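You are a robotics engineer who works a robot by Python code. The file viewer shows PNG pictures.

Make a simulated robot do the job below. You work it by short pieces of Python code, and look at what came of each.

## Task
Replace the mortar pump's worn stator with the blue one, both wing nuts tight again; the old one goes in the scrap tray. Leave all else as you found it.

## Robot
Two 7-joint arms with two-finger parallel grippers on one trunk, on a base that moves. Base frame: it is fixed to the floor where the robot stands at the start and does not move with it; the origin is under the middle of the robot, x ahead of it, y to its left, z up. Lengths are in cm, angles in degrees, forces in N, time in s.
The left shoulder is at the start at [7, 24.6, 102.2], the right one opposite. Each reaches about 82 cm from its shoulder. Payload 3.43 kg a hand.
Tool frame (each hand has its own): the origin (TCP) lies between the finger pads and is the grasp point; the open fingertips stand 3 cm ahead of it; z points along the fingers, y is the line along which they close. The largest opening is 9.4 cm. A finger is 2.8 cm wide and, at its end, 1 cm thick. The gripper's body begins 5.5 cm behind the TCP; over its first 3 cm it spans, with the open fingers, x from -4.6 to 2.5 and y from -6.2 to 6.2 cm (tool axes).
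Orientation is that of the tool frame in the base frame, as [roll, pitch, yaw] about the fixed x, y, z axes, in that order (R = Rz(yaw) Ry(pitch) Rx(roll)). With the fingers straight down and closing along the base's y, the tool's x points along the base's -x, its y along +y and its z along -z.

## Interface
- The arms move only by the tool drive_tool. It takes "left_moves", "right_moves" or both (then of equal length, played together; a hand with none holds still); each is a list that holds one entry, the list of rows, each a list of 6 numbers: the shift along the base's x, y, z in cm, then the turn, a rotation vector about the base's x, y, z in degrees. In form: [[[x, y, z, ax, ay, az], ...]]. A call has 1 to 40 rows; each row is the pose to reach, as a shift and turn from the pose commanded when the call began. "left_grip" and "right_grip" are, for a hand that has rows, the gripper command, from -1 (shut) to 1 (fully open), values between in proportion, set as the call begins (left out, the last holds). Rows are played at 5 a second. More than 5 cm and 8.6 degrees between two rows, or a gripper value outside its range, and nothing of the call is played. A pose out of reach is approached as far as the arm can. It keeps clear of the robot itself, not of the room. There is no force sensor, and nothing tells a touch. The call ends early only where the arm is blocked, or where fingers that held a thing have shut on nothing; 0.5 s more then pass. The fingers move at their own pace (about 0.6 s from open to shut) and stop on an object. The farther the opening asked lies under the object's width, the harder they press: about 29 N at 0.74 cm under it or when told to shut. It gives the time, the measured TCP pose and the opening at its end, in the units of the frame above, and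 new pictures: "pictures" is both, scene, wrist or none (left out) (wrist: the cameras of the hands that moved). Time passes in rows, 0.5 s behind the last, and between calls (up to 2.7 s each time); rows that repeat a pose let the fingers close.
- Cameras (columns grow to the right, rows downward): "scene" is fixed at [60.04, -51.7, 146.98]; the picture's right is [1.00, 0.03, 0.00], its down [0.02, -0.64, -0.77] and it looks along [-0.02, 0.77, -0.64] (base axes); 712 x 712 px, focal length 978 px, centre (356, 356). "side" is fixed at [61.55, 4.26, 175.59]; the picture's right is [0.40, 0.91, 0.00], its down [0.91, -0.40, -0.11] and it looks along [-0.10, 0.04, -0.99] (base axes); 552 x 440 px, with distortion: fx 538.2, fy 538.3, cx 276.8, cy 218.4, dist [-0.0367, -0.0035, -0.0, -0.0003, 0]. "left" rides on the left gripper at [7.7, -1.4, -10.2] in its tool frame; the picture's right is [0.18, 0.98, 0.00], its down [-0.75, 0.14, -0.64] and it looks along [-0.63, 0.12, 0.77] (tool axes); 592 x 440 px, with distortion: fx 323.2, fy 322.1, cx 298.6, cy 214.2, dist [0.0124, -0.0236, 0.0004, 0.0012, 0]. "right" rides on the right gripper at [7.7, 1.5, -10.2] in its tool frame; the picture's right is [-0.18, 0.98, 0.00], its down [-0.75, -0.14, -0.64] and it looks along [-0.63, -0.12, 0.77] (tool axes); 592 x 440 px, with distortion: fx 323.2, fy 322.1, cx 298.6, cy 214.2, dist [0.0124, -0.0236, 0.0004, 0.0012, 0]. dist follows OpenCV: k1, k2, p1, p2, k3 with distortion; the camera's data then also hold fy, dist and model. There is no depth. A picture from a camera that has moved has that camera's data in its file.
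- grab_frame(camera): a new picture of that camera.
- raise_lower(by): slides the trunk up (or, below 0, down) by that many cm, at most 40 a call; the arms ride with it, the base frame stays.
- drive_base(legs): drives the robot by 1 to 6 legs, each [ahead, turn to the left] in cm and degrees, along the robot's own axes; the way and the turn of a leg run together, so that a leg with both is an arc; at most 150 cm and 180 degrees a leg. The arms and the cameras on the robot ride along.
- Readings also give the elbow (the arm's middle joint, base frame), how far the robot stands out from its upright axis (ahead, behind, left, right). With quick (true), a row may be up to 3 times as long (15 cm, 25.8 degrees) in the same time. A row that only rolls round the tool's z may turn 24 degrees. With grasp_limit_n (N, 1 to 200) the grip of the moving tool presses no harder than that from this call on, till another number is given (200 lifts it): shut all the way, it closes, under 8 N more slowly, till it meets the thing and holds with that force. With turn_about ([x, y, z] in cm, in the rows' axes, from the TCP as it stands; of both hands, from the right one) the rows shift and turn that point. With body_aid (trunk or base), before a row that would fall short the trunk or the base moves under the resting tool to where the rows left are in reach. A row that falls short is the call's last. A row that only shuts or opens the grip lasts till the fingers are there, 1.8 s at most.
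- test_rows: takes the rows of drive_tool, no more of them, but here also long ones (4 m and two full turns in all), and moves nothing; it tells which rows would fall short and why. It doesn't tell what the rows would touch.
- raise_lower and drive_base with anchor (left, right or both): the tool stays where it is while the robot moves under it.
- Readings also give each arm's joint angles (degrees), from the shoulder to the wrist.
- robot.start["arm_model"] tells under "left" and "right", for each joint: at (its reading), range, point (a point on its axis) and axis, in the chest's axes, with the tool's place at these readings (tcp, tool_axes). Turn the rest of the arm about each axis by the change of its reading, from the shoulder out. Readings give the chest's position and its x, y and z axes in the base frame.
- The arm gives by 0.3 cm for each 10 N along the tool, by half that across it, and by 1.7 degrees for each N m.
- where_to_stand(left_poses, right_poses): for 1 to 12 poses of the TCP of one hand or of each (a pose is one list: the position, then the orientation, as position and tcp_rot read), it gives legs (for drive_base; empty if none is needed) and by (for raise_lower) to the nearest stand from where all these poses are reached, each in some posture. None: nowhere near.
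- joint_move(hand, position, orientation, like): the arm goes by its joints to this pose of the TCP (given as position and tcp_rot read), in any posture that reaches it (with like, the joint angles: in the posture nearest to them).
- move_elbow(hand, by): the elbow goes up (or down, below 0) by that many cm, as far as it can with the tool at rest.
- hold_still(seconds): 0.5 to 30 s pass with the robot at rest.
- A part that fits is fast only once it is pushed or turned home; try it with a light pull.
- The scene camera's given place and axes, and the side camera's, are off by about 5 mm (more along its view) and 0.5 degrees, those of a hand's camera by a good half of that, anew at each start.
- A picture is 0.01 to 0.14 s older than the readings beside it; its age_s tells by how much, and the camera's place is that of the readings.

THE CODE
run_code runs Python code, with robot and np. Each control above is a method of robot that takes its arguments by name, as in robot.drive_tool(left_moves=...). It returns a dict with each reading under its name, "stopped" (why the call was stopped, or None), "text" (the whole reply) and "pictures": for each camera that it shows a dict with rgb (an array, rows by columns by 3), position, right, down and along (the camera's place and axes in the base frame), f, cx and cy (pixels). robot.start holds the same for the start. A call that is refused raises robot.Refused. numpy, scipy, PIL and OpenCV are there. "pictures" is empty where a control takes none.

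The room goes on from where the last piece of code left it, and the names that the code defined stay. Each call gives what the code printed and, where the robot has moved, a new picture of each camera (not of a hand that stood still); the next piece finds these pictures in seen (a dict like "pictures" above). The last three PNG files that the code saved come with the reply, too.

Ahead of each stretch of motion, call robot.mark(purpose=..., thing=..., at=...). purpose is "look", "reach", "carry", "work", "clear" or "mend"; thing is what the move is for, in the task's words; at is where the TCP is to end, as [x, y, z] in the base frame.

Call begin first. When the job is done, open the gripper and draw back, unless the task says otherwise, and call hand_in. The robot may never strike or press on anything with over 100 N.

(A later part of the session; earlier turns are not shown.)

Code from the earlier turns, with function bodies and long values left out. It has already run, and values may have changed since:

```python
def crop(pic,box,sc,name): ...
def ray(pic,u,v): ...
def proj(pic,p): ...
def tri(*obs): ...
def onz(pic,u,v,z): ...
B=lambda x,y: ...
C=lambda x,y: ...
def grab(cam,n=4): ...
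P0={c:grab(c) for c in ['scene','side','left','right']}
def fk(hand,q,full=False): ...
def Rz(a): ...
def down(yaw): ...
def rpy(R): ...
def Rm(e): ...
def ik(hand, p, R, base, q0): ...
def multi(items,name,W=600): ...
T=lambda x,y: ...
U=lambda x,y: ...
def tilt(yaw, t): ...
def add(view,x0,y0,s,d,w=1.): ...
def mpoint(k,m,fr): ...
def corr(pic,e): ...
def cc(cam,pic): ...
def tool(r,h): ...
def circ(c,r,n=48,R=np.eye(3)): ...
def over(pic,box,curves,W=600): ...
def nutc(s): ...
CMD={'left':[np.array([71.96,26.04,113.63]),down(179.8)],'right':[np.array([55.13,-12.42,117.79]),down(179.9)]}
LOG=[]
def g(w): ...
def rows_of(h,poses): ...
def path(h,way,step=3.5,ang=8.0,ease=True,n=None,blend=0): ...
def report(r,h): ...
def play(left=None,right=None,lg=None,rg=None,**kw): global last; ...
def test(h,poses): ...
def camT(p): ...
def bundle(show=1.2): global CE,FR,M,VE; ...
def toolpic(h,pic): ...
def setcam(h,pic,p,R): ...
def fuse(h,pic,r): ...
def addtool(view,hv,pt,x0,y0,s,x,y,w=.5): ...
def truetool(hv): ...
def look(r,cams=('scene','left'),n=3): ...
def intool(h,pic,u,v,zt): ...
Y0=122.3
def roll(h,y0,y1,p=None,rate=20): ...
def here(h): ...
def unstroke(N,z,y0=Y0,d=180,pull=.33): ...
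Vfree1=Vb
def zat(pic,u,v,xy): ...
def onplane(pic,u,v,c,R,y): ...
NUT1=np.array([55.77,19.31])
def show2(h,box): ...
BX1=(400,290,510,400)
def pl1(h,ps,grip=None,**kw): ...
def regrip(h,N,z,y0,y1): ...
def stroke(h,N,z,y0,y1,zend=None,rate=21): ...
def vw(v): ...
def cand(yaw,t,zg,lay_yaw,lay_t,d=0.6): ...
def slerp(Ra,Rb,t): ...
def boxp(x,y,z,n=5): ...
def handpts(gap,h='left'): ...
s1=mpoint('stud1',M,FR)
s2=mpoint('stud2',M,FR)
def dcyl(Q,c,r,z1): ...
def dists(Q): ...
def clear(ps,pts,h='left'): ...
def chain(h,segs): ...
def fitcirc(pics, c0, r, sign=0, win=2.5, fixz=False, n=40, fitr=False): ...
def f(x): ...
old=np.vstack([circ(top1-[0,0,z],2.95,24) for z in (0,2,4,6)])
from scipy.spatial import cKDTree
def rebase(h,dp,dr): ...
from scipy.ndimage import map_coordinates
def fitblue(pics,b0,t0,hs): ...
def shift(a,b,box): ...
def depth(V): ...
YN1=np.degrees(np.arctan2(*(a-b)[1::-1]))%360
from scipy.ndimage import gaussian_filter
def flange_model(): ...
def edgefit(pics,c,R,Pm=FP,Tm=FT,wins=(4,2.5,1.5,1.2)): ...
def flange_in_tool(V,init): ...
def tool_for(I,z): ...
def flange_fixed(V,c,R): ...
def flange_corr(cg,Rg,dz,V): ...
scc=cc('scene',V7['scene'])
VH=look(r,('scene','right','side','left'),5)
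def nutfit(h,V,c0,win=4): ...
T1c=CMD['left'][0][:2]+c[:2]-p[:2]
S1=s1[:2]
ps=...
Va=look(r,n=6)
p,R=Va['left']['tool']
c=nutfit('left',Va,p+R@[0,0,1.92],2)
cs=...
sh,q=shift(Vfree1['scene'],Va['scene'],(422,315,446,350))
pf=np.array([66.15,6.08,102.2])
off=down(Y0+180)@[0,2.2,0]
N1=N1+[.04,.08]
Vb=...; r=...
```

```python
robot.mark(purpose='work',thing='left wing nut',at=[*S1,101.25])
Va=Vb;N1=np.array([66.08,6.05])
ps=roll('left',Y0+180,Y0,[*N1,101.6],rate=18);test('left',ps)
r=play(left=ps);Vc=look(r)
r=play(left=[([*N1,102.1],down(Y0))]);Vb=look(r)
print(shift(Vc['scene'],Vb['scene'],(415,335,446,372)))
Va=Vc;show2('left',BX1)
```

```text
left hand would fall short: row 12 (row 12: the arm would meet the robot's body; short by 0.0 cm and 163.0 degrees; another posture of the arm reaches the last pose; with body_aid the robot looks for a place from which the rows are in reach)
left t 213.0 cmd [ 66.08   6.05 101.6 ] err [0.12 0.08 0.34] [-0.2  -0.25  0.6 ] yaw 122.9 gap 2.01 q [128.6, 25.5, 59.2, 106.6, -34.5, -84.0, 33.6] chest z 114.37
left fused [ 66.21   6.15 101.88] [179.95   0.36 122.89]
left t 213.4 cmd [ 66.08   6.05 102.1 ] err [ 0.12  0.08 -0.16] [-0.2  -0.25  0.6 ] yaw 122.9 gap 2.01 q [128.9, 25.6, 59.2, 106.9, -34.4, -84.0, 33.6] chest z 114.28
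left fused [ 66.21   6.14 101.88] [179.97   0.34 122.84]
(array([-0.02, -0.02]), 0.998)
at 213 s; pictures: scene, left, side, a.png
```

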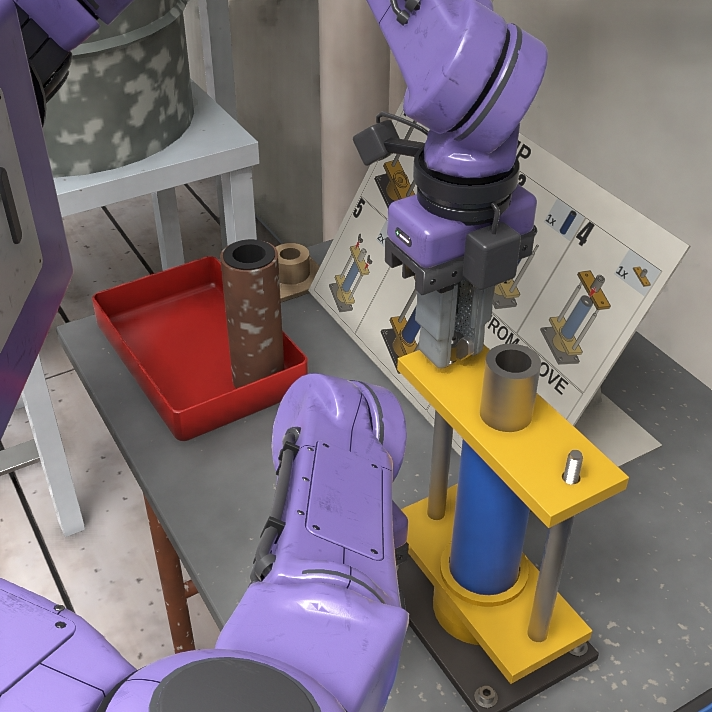

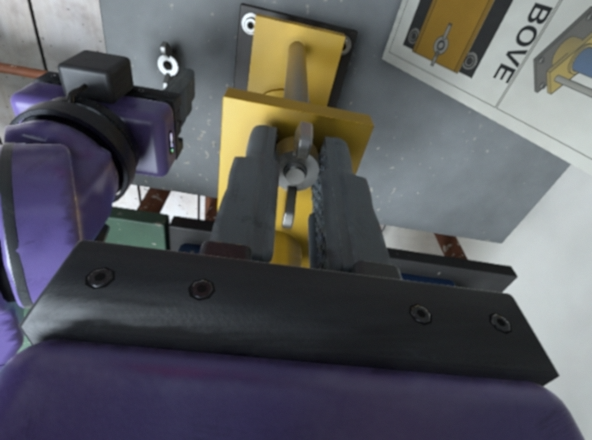

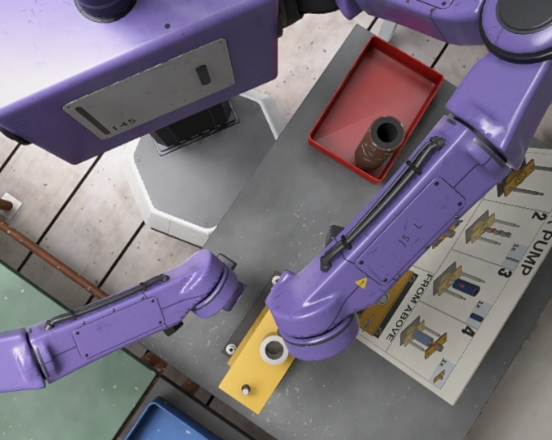

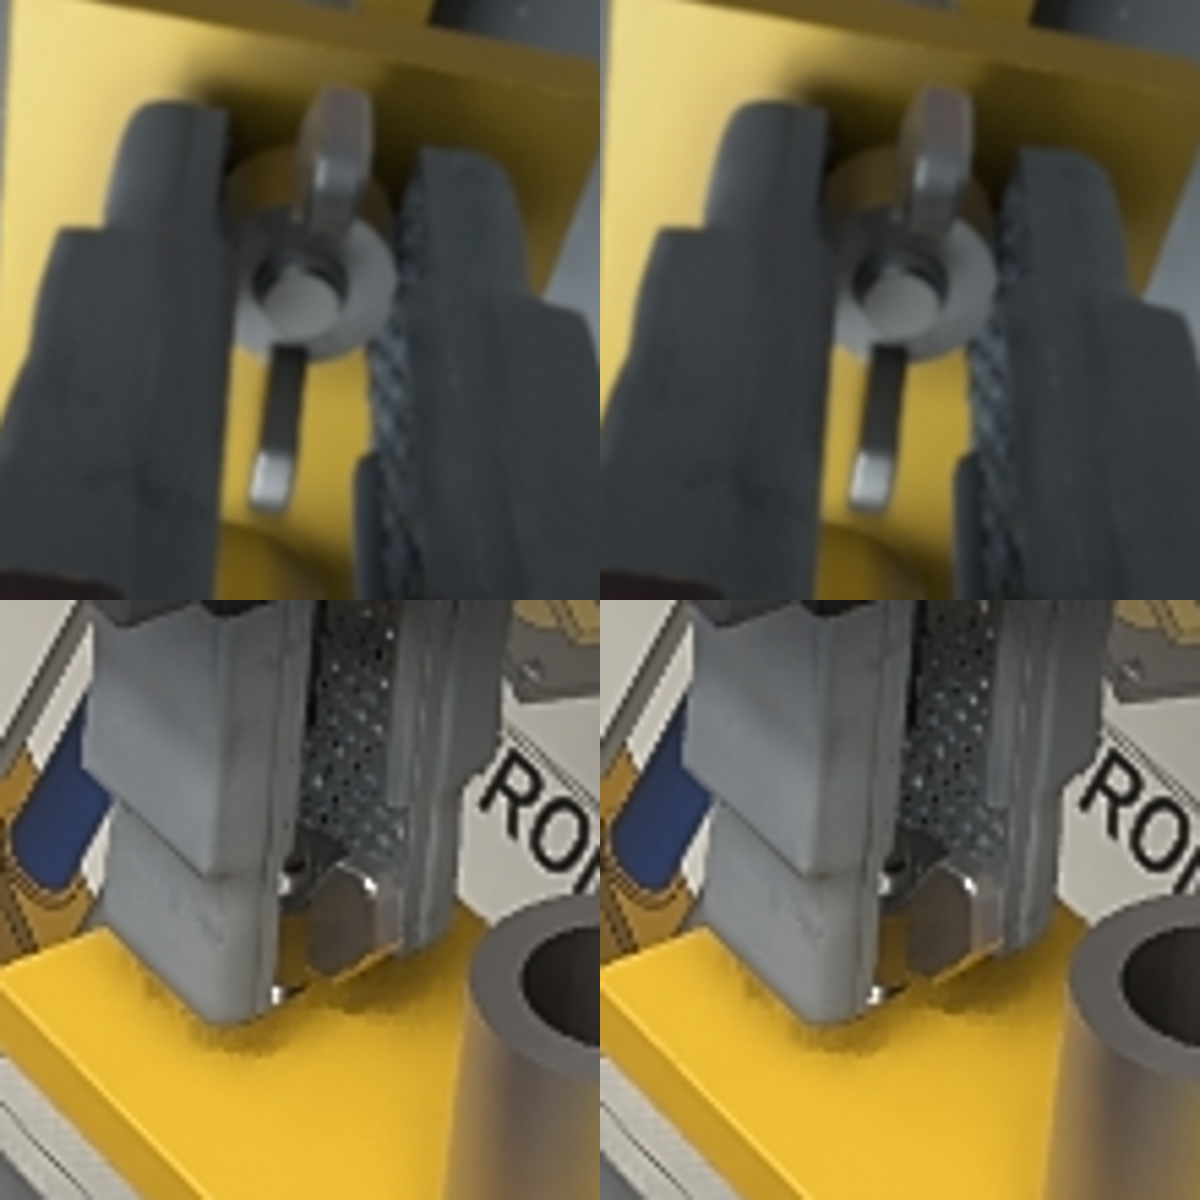

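```python
def ok(h,ps):
    t=robot.test_rows(**{h+'_moves':[rows_of(h,ps)]})['text']
    if 'every row' not in t: print(t)
    return 'every row' in t
turned=179.4;YL=130;cur=Y0;start=Y0+180.6
for i in range(4):
    z=101.78-turned/360*.15
    r=regrip('left',N1,z,cur,start);Va=look(r)
    ok('left',roll('left',start,YL,rate=21))
    r=stroke('left',N1,z,start,YL);Vb=look(r);turned+=start-YL;cur=YL;start=YL+180
    print('turned',turned,'wing',shift(Vc['left'],Vb['left'],(279,200,298,232)))
    assert 1.8<r['left_finger_gap']<2.15
multi([(Va['left'],(220,100,370,250)),(Vb['left'],(220,100,370,250)),(Va['scene'],(420,310,485,375)),(P0['scene'],(420,310,485,375))],'a.png')
```

```text
left t 216.3 cmd [ 66.08   6.05 101.71] err [0.11 0.13 0.18] [0.06 0.28 0.3 ] yaw -56.8 gap 6.13 q [157.4, -6.6, 26.1, 106.5, 10.5, -59.2, 169.3] chest z 114.45
left fused [ 66.14   6.15 101.87] [179.77   0.18 -56.73]
left t 219.3 cmd [ 66.08   6.05 101.67] err [0.06 0.08 0.  ] [ 0.12 -0.29  0.4 ] yaw 130.4 gap 2.0 q [129.7, 24.7, 57.9, 106.8, -34.2, -82.7, 40.4] chest z 114.48
left fused [ 66.11   6.18 101.66] [179.74   0.21 130.4 ]
turned 352.29999999999995 wing (array([0.02, 0.78]), 0.964)
left t 222.2 cmd [ 66.08   6.05 101.63] err [0.09 0.14 0.03] [-0.12  0.29  0.4 ] yaw -49.6 gap 6.08 q [158.9, -9.7, 24.2, 106.6, 15.7, -59.0, 172.4] chest z 114.23
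left fused [ 66.17   6.19 101.68] [179.71   0.12 -49.6 ]
left t 225.3 cmd [ 66.08   6.05 101.59] err [0.09 0.12 0.08] [-0.02 -0.28  0.2 ] yaw 130.2 gap 1.98 q [131.1, 23.9, 56.3, 106.9, -33.3, -81.1, 38.8] chest z 114.5
left fused [ 66.17   6.1  101.62] [179.87   0.24 130.2 ]
turned 532.3 wing (array([0.24, 0.8 ]), 0.957)
left t 228.3 cmd [ 66.08   6.05 101.56] err [0.09 0.   0.15] [0.01 0.14 0.3 ] yaw -49.7 gap 6.06 q [158.8, -9.4, 24.4, 106.6, 15.3, -58.9, 172.6] chest z 114.36
left fused [ 66.16   6.14 101.67] [179.87   0.05 -49.69]
left t 231.6 cmd [ 66.08   6.05 101.52] err [0.08 0.02 0.06] [-0.04 -0.42  0.3 ] yaw 130.3 gap 1.98 q [131.6, 23.6, 55.9, 106.8, -33.0, -80.9, 38.5] chest z 114.35
left fused [ 66.16   6.07 101.59] [179.71   0.22 130.23]
turned 712.3 wing (array([ 0.67, -0.31]), 0.952)
left t 234.3 cmd [ 66.08   6.05 101.48] err [0.05 0.05 0.08] [-0.14  0.01  0.3 ] yaw -49.7 gap 6.11 q [158.8, -9.9, 24.1, 106.6, 15.9, -58.5, 172.0] chest z 114.37
left fused [ 66.11   6.08 101.6 ] [179.87  -0.06 -49.64]
left t 237.3 cmd [ 66.08   6.05 101.44] err [0.15 0.11 0.03] [ 0.12 -0.29  0.3 ] yaw 130.3 gap 2.0 q [131.4, 23.7, 56.0, 106.9, -33.1, -81.0, 38.7] chest z 114.16
left fused [ 66.22   6.11 101.47] [179.68   0.11 130.27]
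turned 892.3 wing (array([0.7 , 1.01]), 0.943)
at 237 s; pictures: scene, left, side, a.png
```

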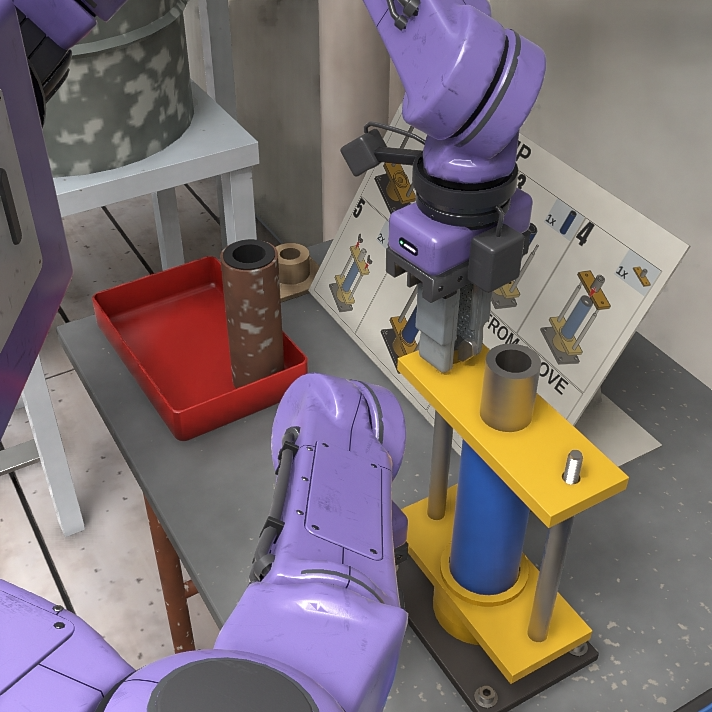

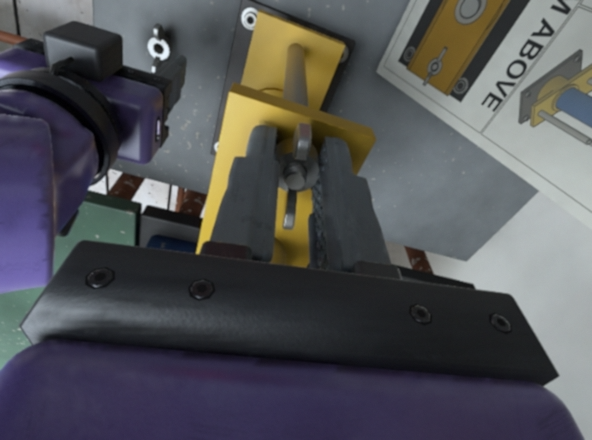

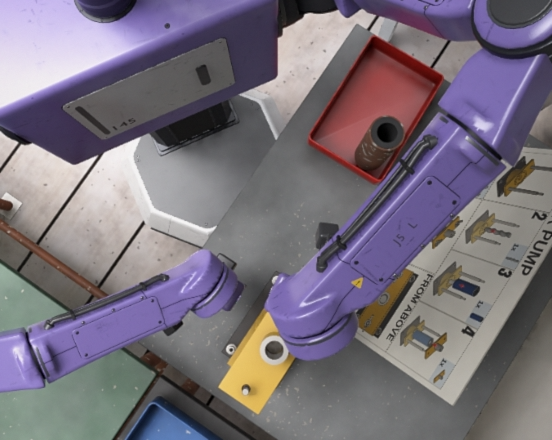

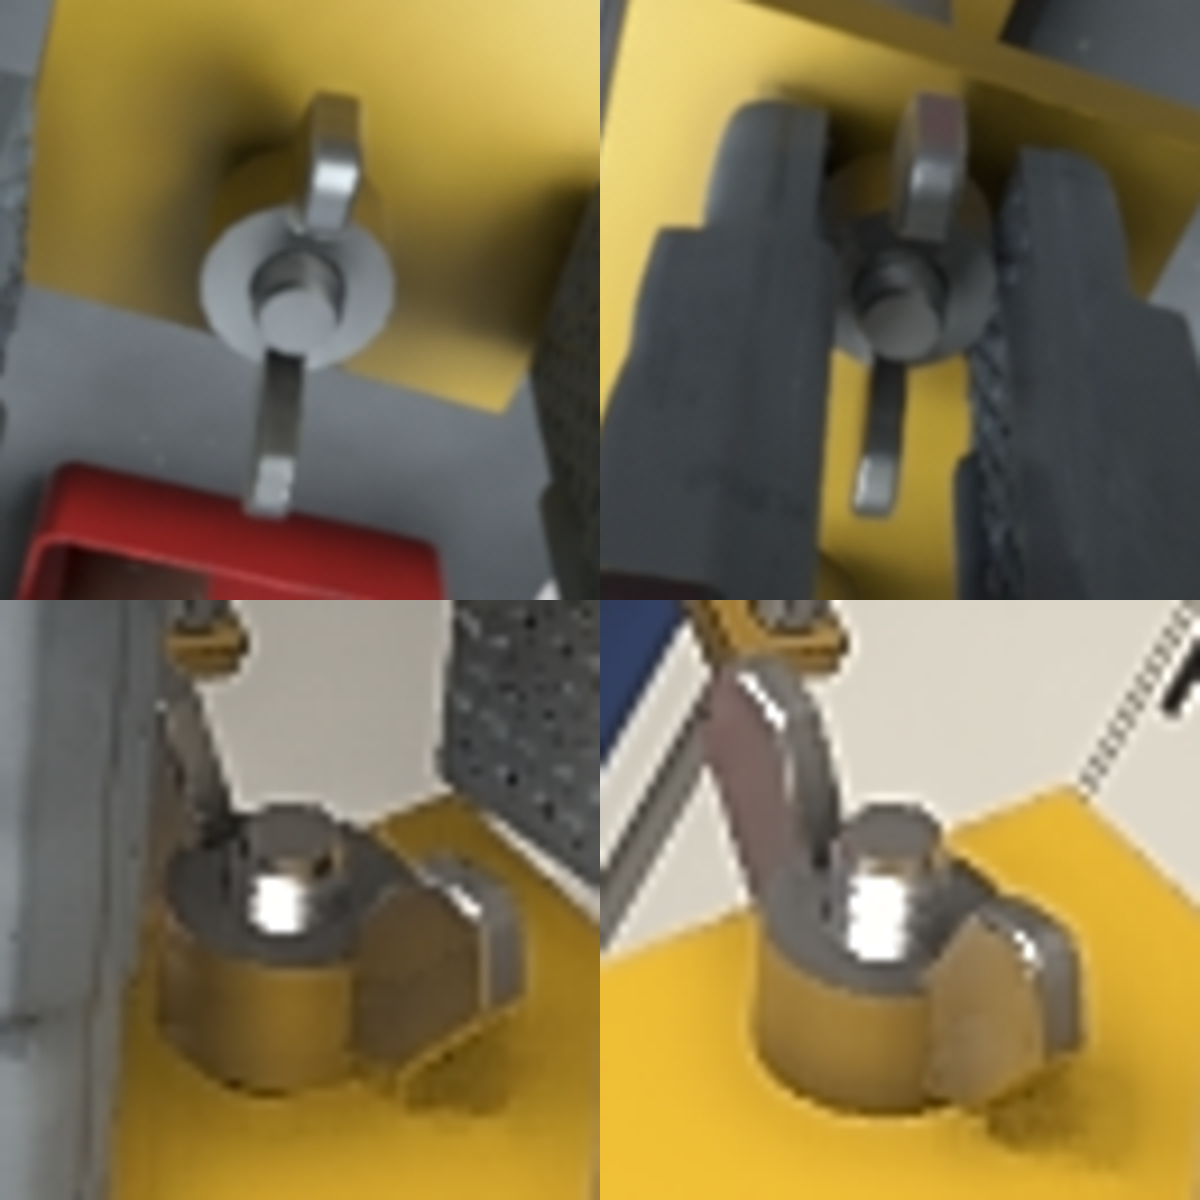

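```python
for i in range(3):
    z=101.78-turned/360*.15;end=YL if i<2 else 190
    r=regrip('left',N1,z,cur,start);Va=look(r)
    r=stroke('left',N1,z,start,end);Vb=look(r);turned+=start-end;cur=end
    w=shift(Vc['left'],Vb['left'],(279,200,298,232));print('turned',turned,'wing',w)
    assert 1.8<r['left_finger_gap']<2.15 and abs(w[0][0])<4
multi([(Va['left'],(220,100,370,250)),(Vb['left'],(220,100,370,250)),(Va['scene'],(420,310,485,375)),(P0['scene'],(420,310,485,375))],'a.png')
```

```text
left t 240.0 cmd [ 66.08   6.05 101.41] err [-0.01  0.05  0.2 ] [-0.05  0.22  0.4 ] yaw -49.6 gap 6.16 q [158.7, -9.8, 24.2, 106.8, 15.5, -58.6, 172.4] chest z 114.26
left fused [ 66.09   6.14 101.6 ] [179.81   0.15 -49.63]
left t 243.0 cmd [ 66.08   6.05 101.37] err [0.11 0.06 0.07] [-0.02 -0.28  0.8 ] yaw 130.8 gap 1.97 q [131.8, 23.4, 55.5, 106.9, -32.9, -80.3, 38.7] chest z 114.13
left fused [ 66.18   6.06 101.45] [179.81   0.23 130.75]
turned 1072.3 wing (array([ 1.71, -1.36]), 0.915)
left t 245.7 cmd [ 66.08   6.05 101.33] err [0.08 0.13 0.07] [-0.06  0.08  0.5 ] yaw -49.5 gap 6.06 q [158.9, -10.3, 23.9, 106.9, 16.1, -58.2, 171.7] chest z 114.46
left fused [ 66.07   6.15 101.41] [179.92   0.08 -49.5 ]
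left t 248.8 cmd [ 66.08   6.05 101.29] err [ 0.22 -0.05  0.15] [-0.24 -0.33  0.1 ] yaw 130.1 gap 1.98 q [131.5, 23.6, 55.6, 107.0, -33.3, -80.2, 38.3] chest z 114.42
left fused [ 66.26   5.97 101.39] [179.88   0.36 130.16]
turned 1252.3 wing (array([ 2.38, -0.61]), 0.913)
left t 251.5 cmd [ 66.08   6.05 101.26] err [ 0.15 -0.01  0.11] [0.1  0.35 0.6 ] yaw -49.4 gap 6.07 q [158.7, -10.3, 24.0, 106.5, 16.0, -58.8, 172.4] chest z 114.27
left fused [ 66.19   6.06 101.31] [179.85   0.35 -49.42]
left t 253.9 cmd [ 66.08   6.05 101.22] err [0.13 0.07 0.17] [ 0.35 -0.24  0.4 ] yaw -169.6 gap 1.99 q [142.4, 14.6, 43.6, 106.9, -22.6, -69.4, 86.1] chest z 114.31
left fused [ 66.22   6.13 101.32] [ 179.79    0.39 -169.57]
turned 1372.3 wing (array([ 1.48, 15.78]), 0.741)
at 254 s; pictures: scene, left, side, a.png
```

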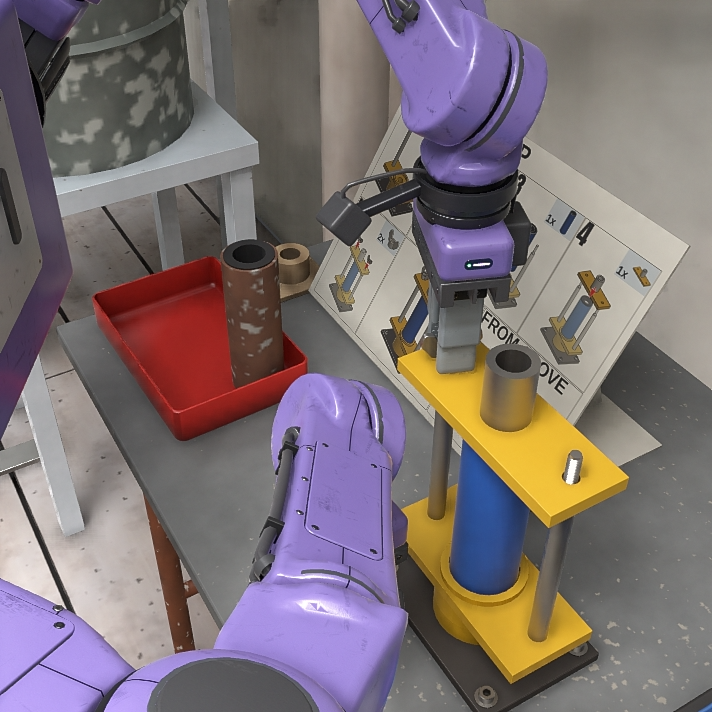

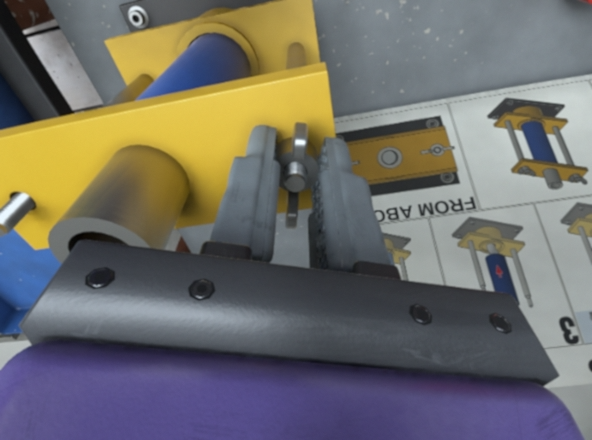

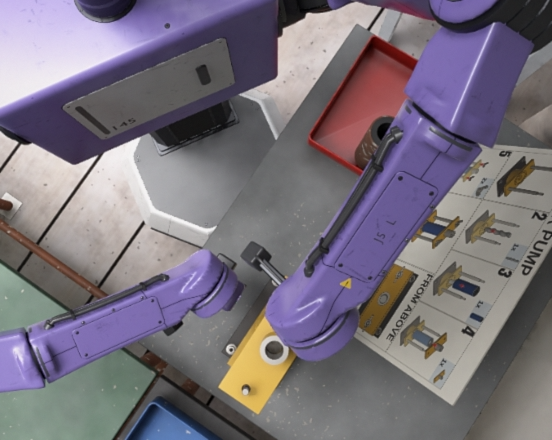

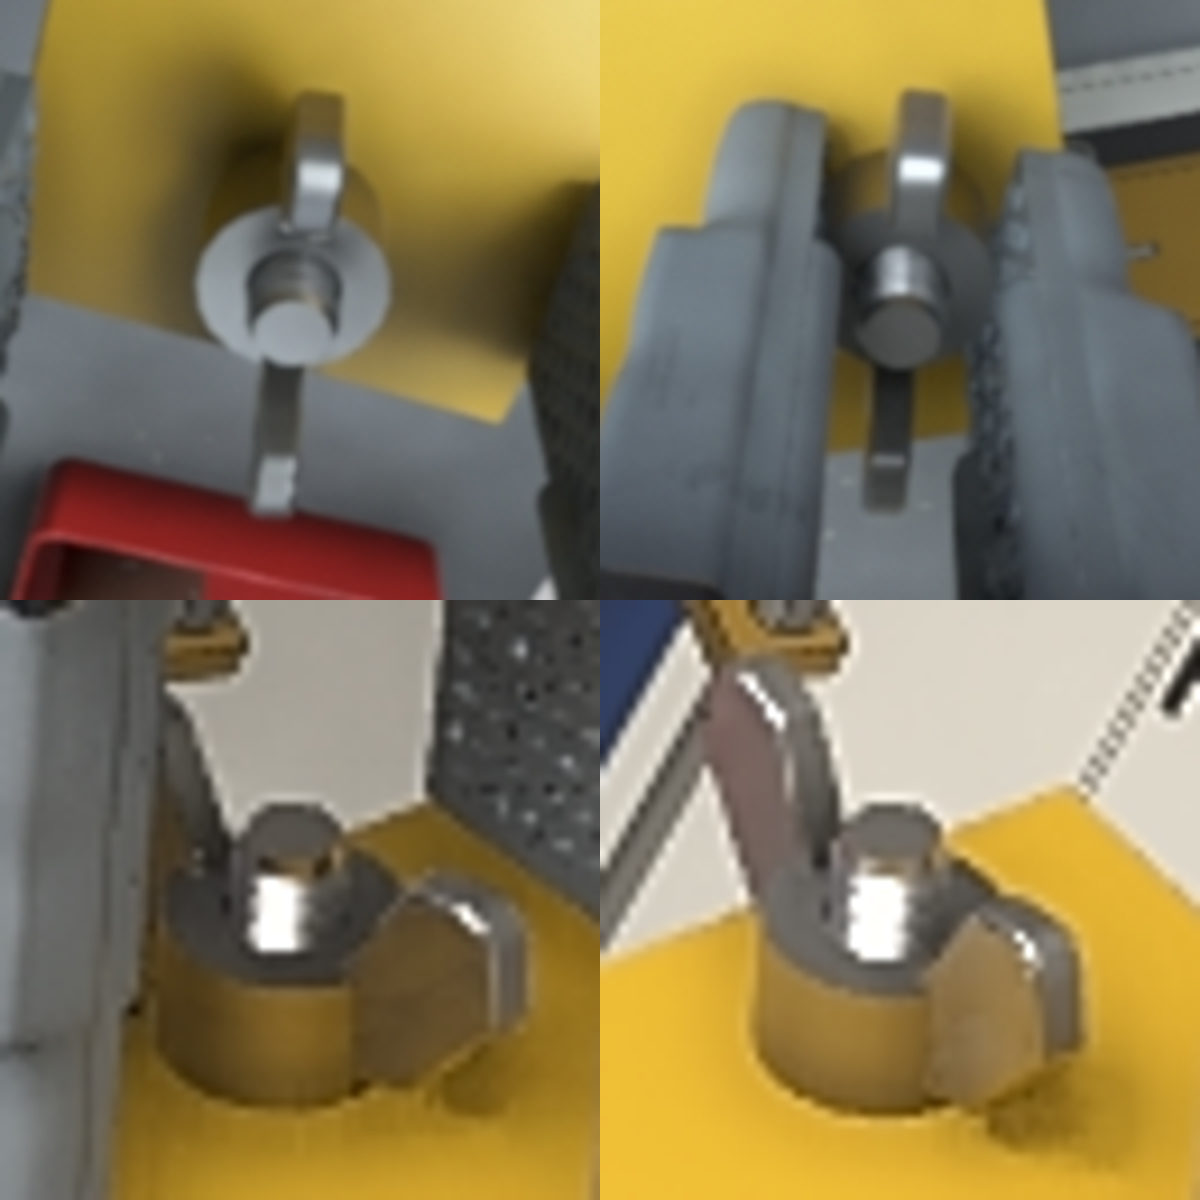

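```python
p_=CMD['left'][0]-[0,0,.02];W0=Vb
r=play(left=[(p_,down(y)) for y in (184,176,168,160)]);W1=look(r)
if abs(LOG[-1][3][2])<.9:
    r=play(left=[(p_,down(y)) for y in (153,145,137,130)]);W2=look(r)
else: W2=W1
multi([(W['left'],(220,100,370,250)) for W in (W0,W1,W2)]+[(W2['scene'],BX1)],'a.png')
```

```text
left t 255.1 cmd [ 66.08   6.05 101.2 ] err [0.12 0.07 0.18] [ 0.28 -0.42  0.5 ] yaw 160.5 gap 1.99 q [136.9, 19.5, 49.6, 107.0, -28.9, -74.7, 63.0] chest z 114.3
left fused [ 66.14   6.09 101.25] [179.64   0.33 160.45]
left t 256.3 cmd [ 66.08   6.05 101.2 ] err [0.12 0.06 0.16] [ 0.04 -0.36  0.4 ] yaw 130.4 gap 1.99 q [131.5, 23.4, 55.5, 106.9, -33.2, -80.3, 38.5] chest z 114.27
left fused [ 66.18   6.05 101.35] [179.78   0.2  130.39]
at 256 s; pictures: scene, left, side, a.png
```

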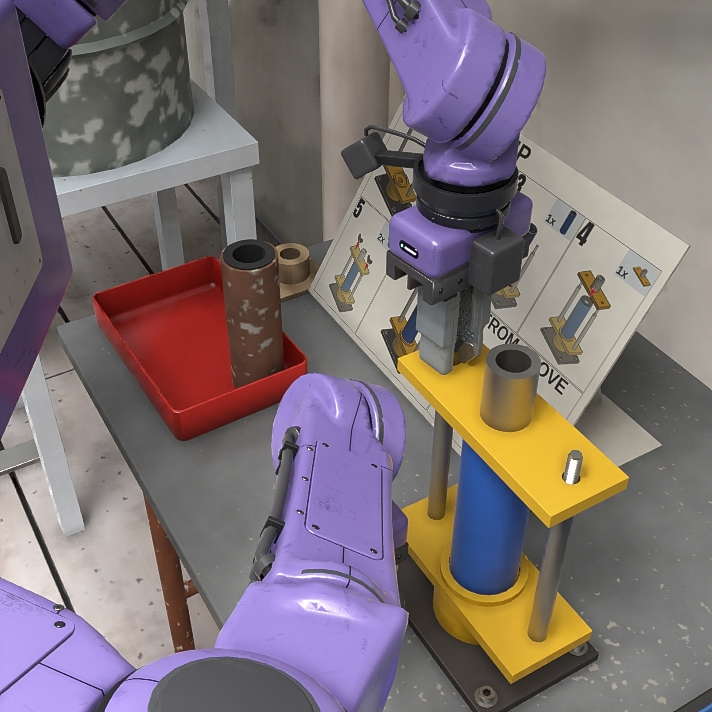

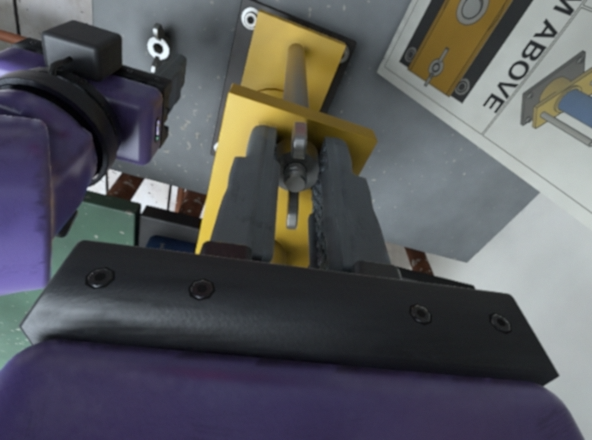

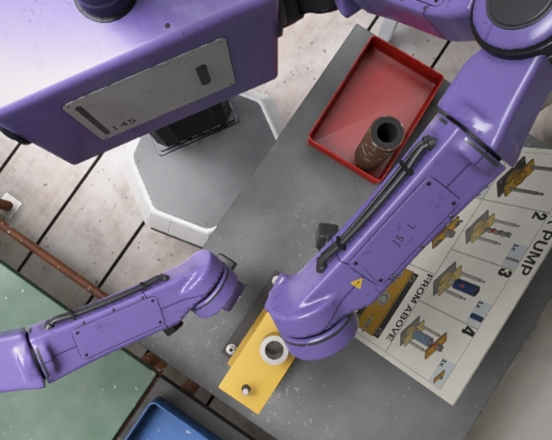

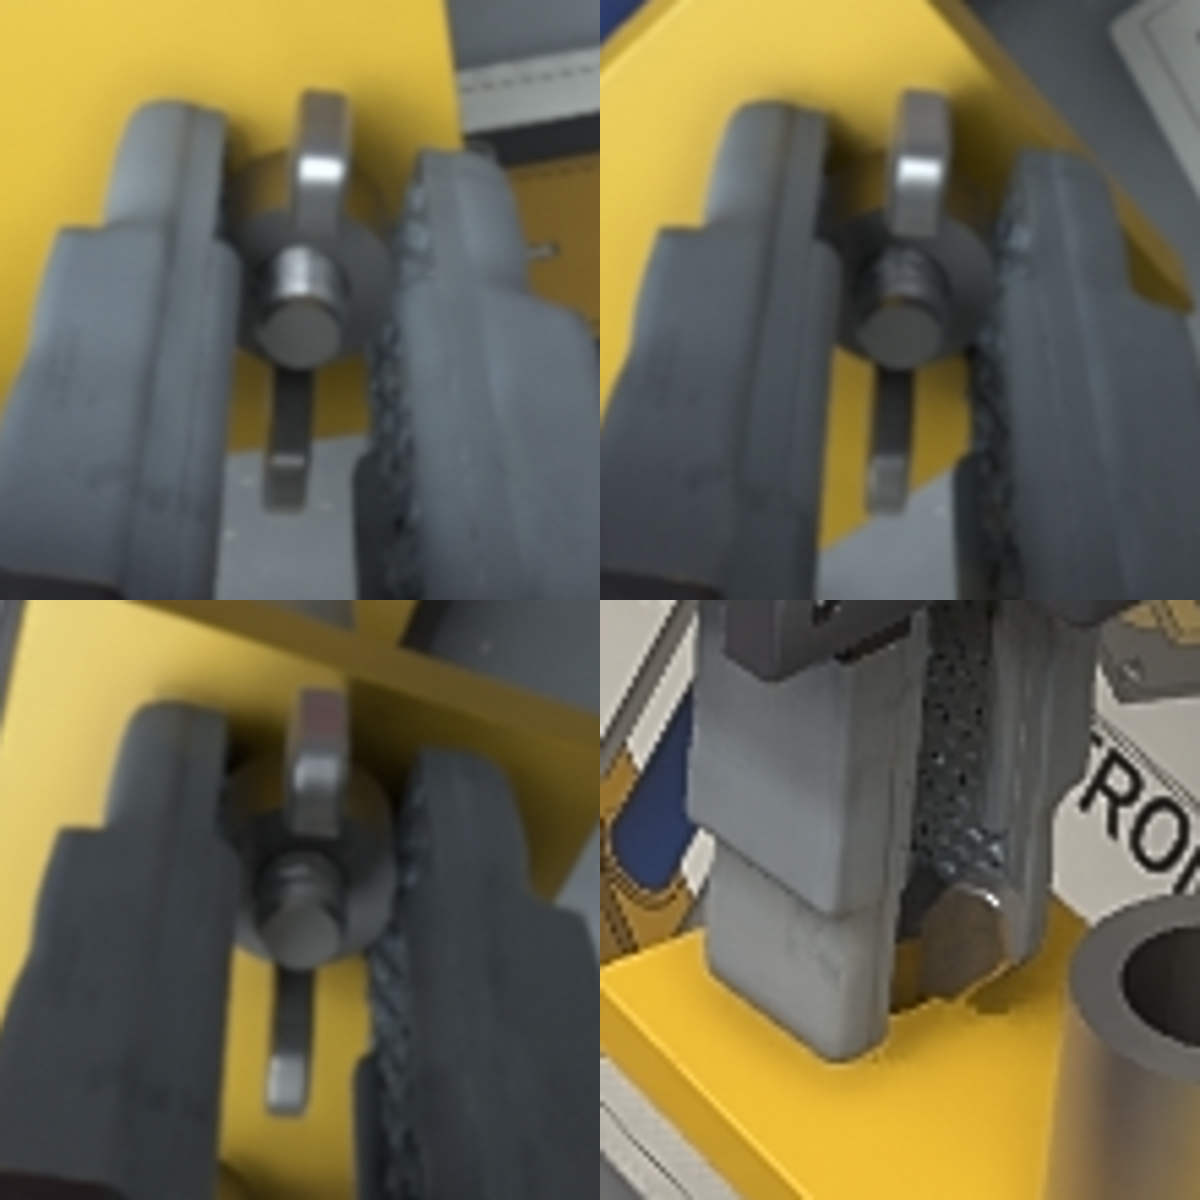

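```python
r=regrip('left',N1,101.2,130,310);Va=look(r)
p_=CMD['left'][0].copy()
r=play(left=[here('left')]+[(p_,down(y)) for y in (305,298,291,286)],lg=-1);W0=look(r)
multi([(W['left'],(220,100,370,250)) for W in (Va,W0)]+[(Va['scene'],(420,310,485,375)),(P0['scene'],(420,310,485,375))],'a.png')
```

```text
left t 259.0 cmd [ 66.08   6.05 101.2 ] err [0.09 0.11 0.19] [-0.33  0.24  0.4 ] yaw -49.6 gap 6.07 q [158.5, -10.0, 23.9, 106.7, 16.0, -58.2, 171.7] chest z 114.31
left fused [ 66.18   6.18 101.35] [179.62  -0.06 -49.6 ]
left t 260.6 cmd [ 66.08   6.05 101.2 ] err [0.1  0.08 0.16] [0.29 0.08 0.4 ] yaw -73.6 gap 1.97 q [155.9, -5.0, 27.3, 106.5, 6.8, -58.9, 155.1] chest z 114.3
left fused [ 66.16   6.11 101.33] [-179.99    0.29  -73.61]
at 261 s; pictures: scene, left, side, a.png
```

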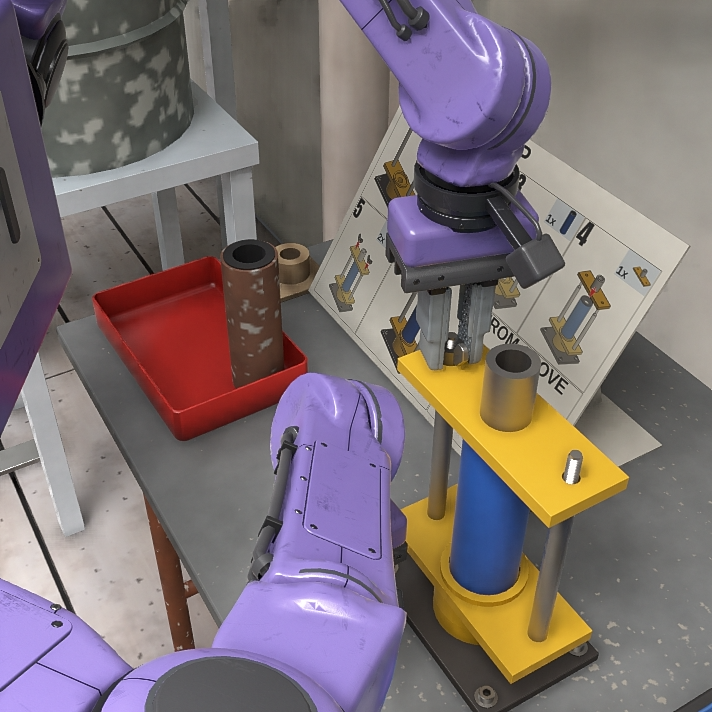

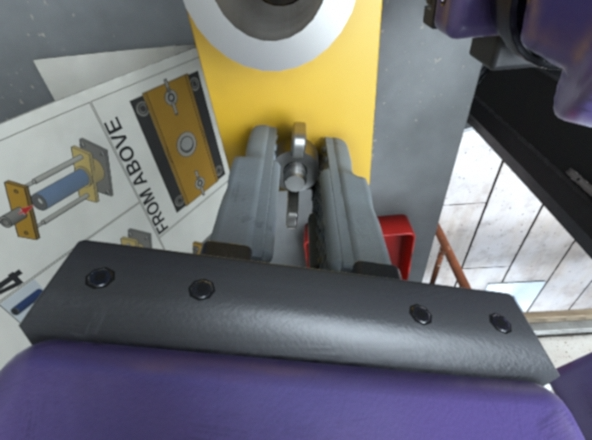

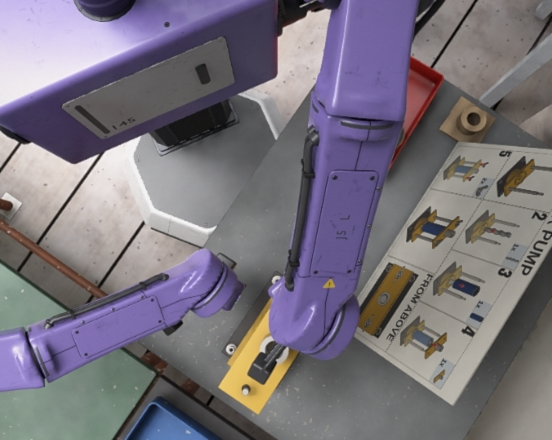

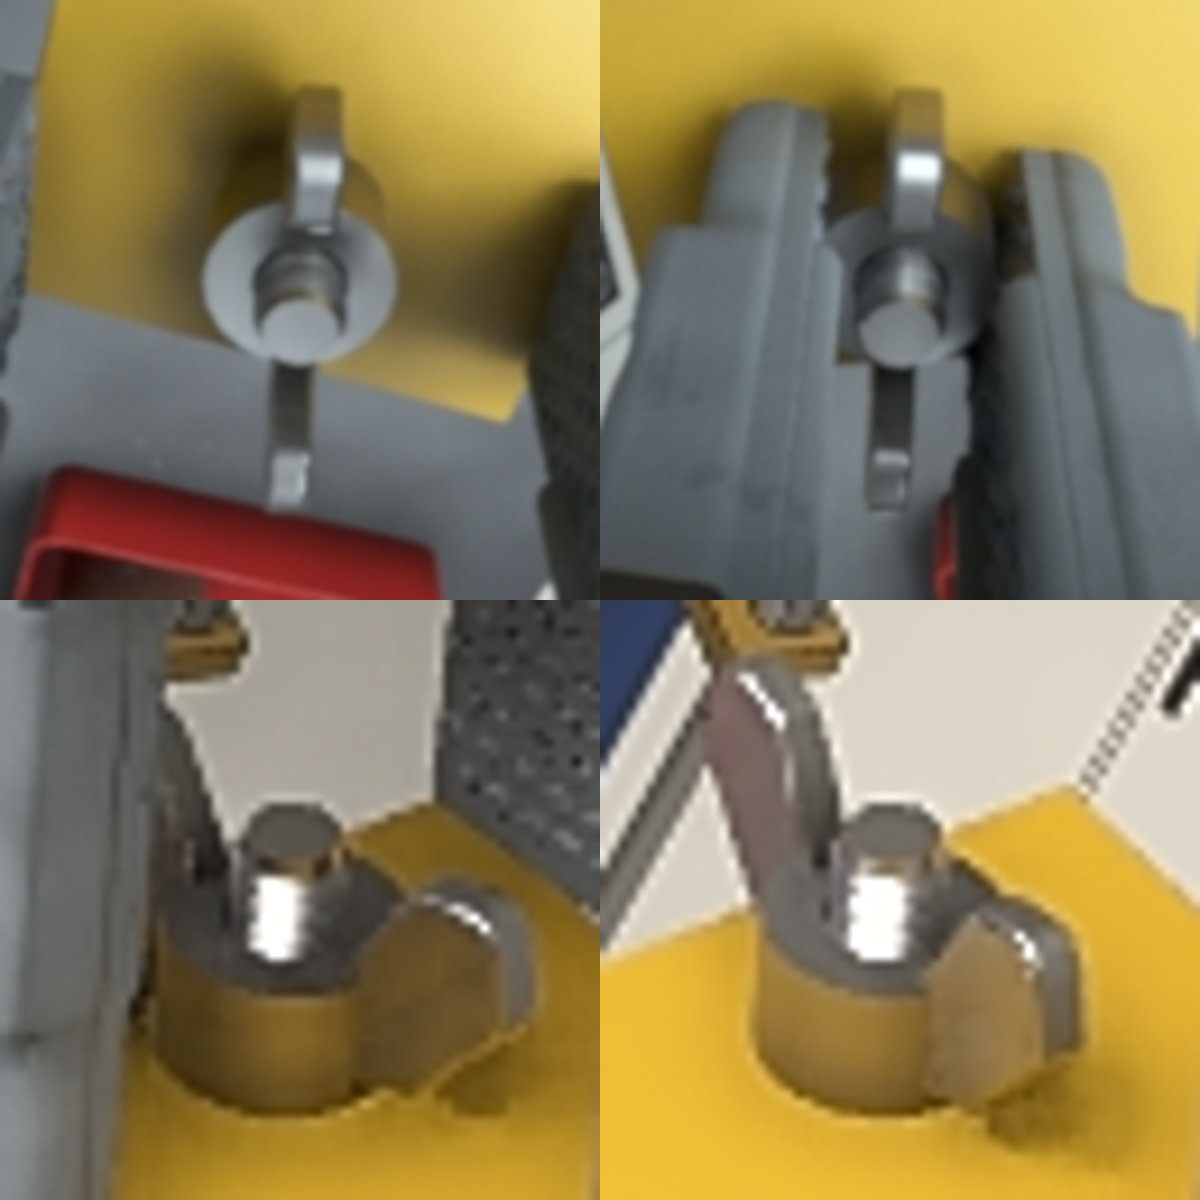

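```python
def wingangle(h,V,zb=3.2):
    # angle of the wings in the tool frame from the edges of both wings' upper faces
    pic=cc(h,V[h]);p,R=V[h]['tool'];im=gaussian_filter(pic['rgb'].astype(float),(.5,.5,0));best=[]
    prof=[(1.0,1.85),(1.2,2.25),(1.4,2.6),(1.6,2.72),(1.85,2.8),(2.1,2.7)]
    for a in np.arange(-40,40.1,.5):
        pts=np.array([[s*x,sy*(.19+d),zb-z] for s in(1,-1) for x,z in prof for sy in(1,-1) for d in(-.05,.05)])@Rz(-a).T
        uv=proj(pic,p+pts@R.T);I=np.stack([map_coordinates(im[...,k],[uv[:,1],uv[:,0]],order=1) for k in range(3)],-1).reshape(-1,2,2,3)
        d=np.linalg.norm(I[:,:,0]-I[:,:,1],axis=2);best.append((np.sqrt(d[:,0]*d[:,1]).sum(),a))
    return max(best)[1]
print([wingangle('left',W) for W in (Vc,W1,W2,W0)])
a0=wingangle('left',W0);y=286;Ws=[W0]
for i in range(5):
    r=play(left=[(p_,down(y-d)) for d in (7,14)]);y-=14;W=look(r);Ws.append(W);a=wingangle('left',W);print('yaw',y,'wing',a,'lag',LOG[-1][3][2].round(2))
    if abs(a-a0)>2 or LOG[-1][3][2]>.85: break
multi([(W['left'],(220,100,370,250)) for W in Ws[-4:]],'a.png')
```

```text
[np.float64(0.5), np.float64(5.5), np.float64(6.5), np.float64(6.0)]
left t 261.4 cmd [ 66.08   6.05 101.2 ] err [0.09 0.1  0.16] [-0.1 -0.1  0.3] yaw -87.7 gap 1.97 q [154.7, -2.1, 29.1, 107.0, 2.3, -58.8, 144.5] chest z 114.29
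left fused [ 66.18   6.14 101.32] [-179.86   -0.07  -87.7 ]
yaw 272 wing 7.0 lag 0.3
left t 262.2 cmd [ 66.08   6.05 101.2 ] err [0.11 0.1  0.15] [-0.  -0.   0.5] yaw -101.5 gap 1.97 q [152.7, 1.2, 31.5, 106.8, -2.8, -60.3, 135.2] chest z 114.27
left fused [ 66.21   6.14 101.31] [ 179.99    0.04 -101.5 ]
yaw 258 wing 7.5 lag 0.5
left t 263.1 cmd [ 66.08   6.05 101.2 ] err [0.11 0.09 0.14] [ 0.09 -0.04  0.5 ] yaw -115.5 gap 1.97 q [151.1, 3.7, 33.5, 106.8, -6.9, -61.5, 124.8] chest z 114.31
left fused [ 66.22   6.08 101.31] [-179.98    0.18 -115.51]
yaw 244 wing 7.5 lag 0.5
left t 263.8 cmd [ 66.08   6.05 101.2 ] err [0.08 0.1  0.11] [ 0.09 -0.2   0.3 ] yaw -129.7 gap 1.9 q [148.9, 6.9, 36.2, 107.0, -11.9, -63.1, 115.3] chest z 114.29
left fused [ 66.17   6.12 101.26] [-179.9     0.28 -129.65]
yaw 230 wing 17.0 lag 0.3
at 264 s; pictures: scene, left, side, a.png
```

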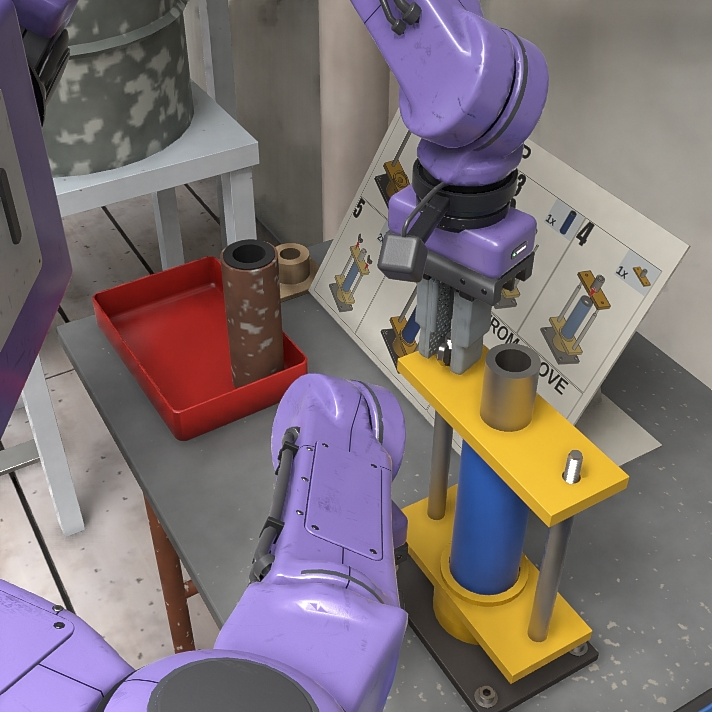

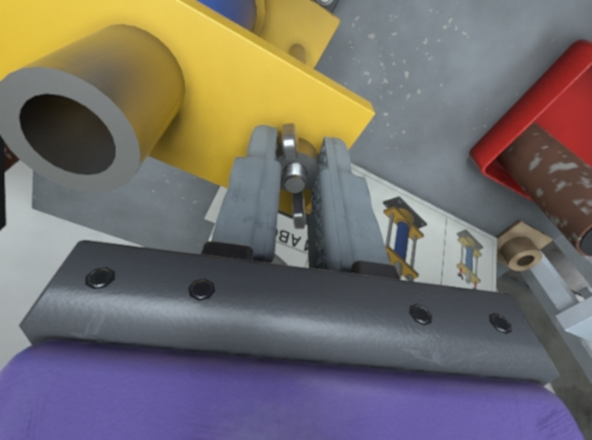

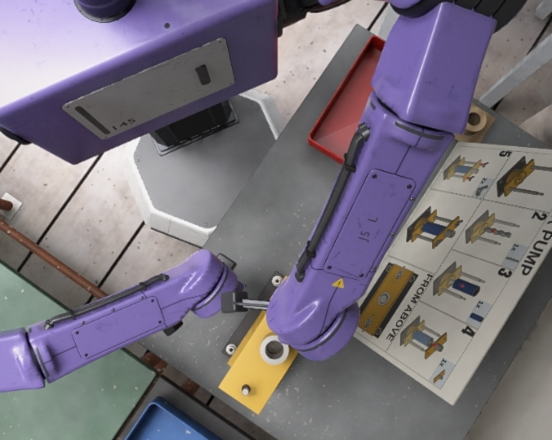

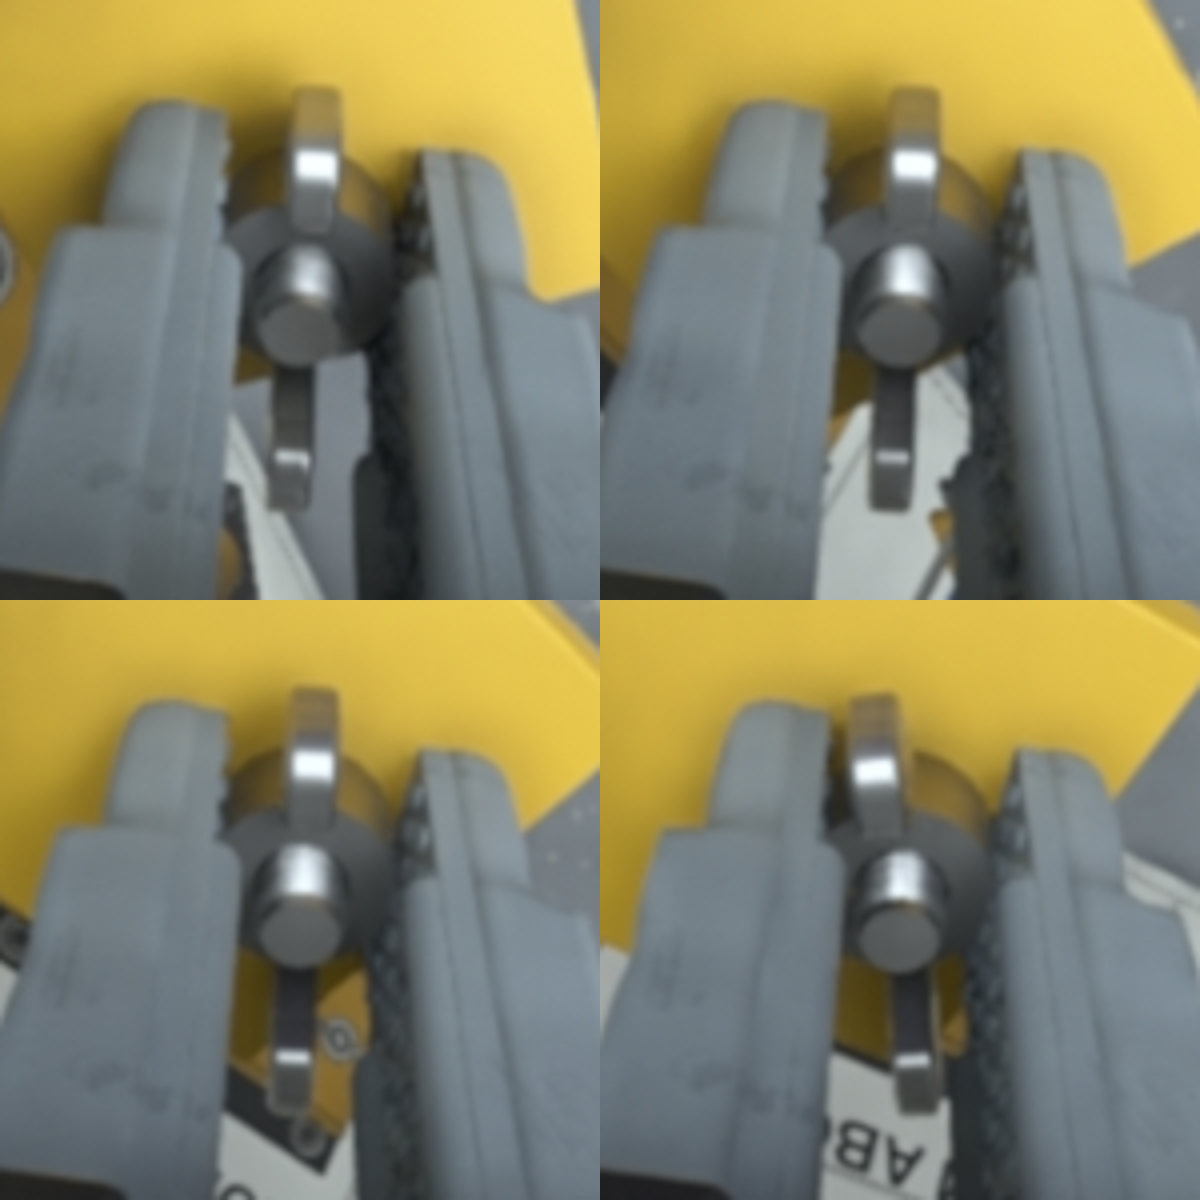

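```python
for i in range(4):
    r=play(left=[(p_,down(y-6))]);y-=6;W=look(r);Ws.append(W);a=wingangle('left',W);lag=LOG[-1][3][2]
    print('yaw',y,'wing',a,'lag',lag.round(2),'nut at',round(y+lag+a,1))
    if lag>1.4 or r['left_finger_gap']>2.15: break
multi([(W['left'],(220,100,370,250)) for W in Ws[-4:]],'a.png')
```

```text
left t 264.4 cmd [ 66.08   6.05 101.2 ] err [0.06 0.08 0.11] [ 0.14 -0.    0.3 ] yaw -135.7 gap 1.87 q [148.1, 7.9, 37.2, 106.8, -13.2, -64.0, 110.8] chest z 114.29
left fused [ 66.13   6.12 101.33] [ 179.95    0.12 -135.67]
yaw 224 wing 20.5 lag 0.3 nut at 244.8
left t 265.0 cmd [ 66.08   6.05 101.2 ] err [0.04 0.08 0.11] [ 0.12 -0.16  0.5 ] yaw -141.5 gap 1.86 q [147.3, 8.9, 38.0, 106.8, -14.7, -64.6, 106.3] chest z 114.35
left fused [ 66.14   6.06 101.3 ] [ 179.99    0.19 -141.51]
yaw 218 wing 22.0 lag 0.5 nut at 240.5
left t 265.6 cmd [ 66.08   6.05 101.2 ] err [0.04 0.1  0.1 ] [-0.01 -0.36  1.  ] yaw -147.0 gap 1.86 q [146.0, 10.8, 39.6, 107.2, -17.5, -65.5, 103.1] chest z 114.46
left fused [ 66.09   6.1  101.3 ] [-179.86    0.3  -147.08]
yaw 212 wing 23.5 lag 1.0 nut at 236.5
left t 266.2 cmd [ 66.08   6.05 101.2 ] err [0.04 0.1  0.1 ] [ 0.18 -0.13  0.7 ] yaw -153.3 gap 1.87 q [145.0, 11.7, 40.6, 107.1, -18.8, -66.5, 98.2] chest z 114.46
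left fused [ 66.15   6.12 101.27] [-179.98    0.19 -153.36]
yaw 206 wing 24.0 lag 0.7 nut at 230.7
at 266 s; pictures: scene, left, side, a.png
```

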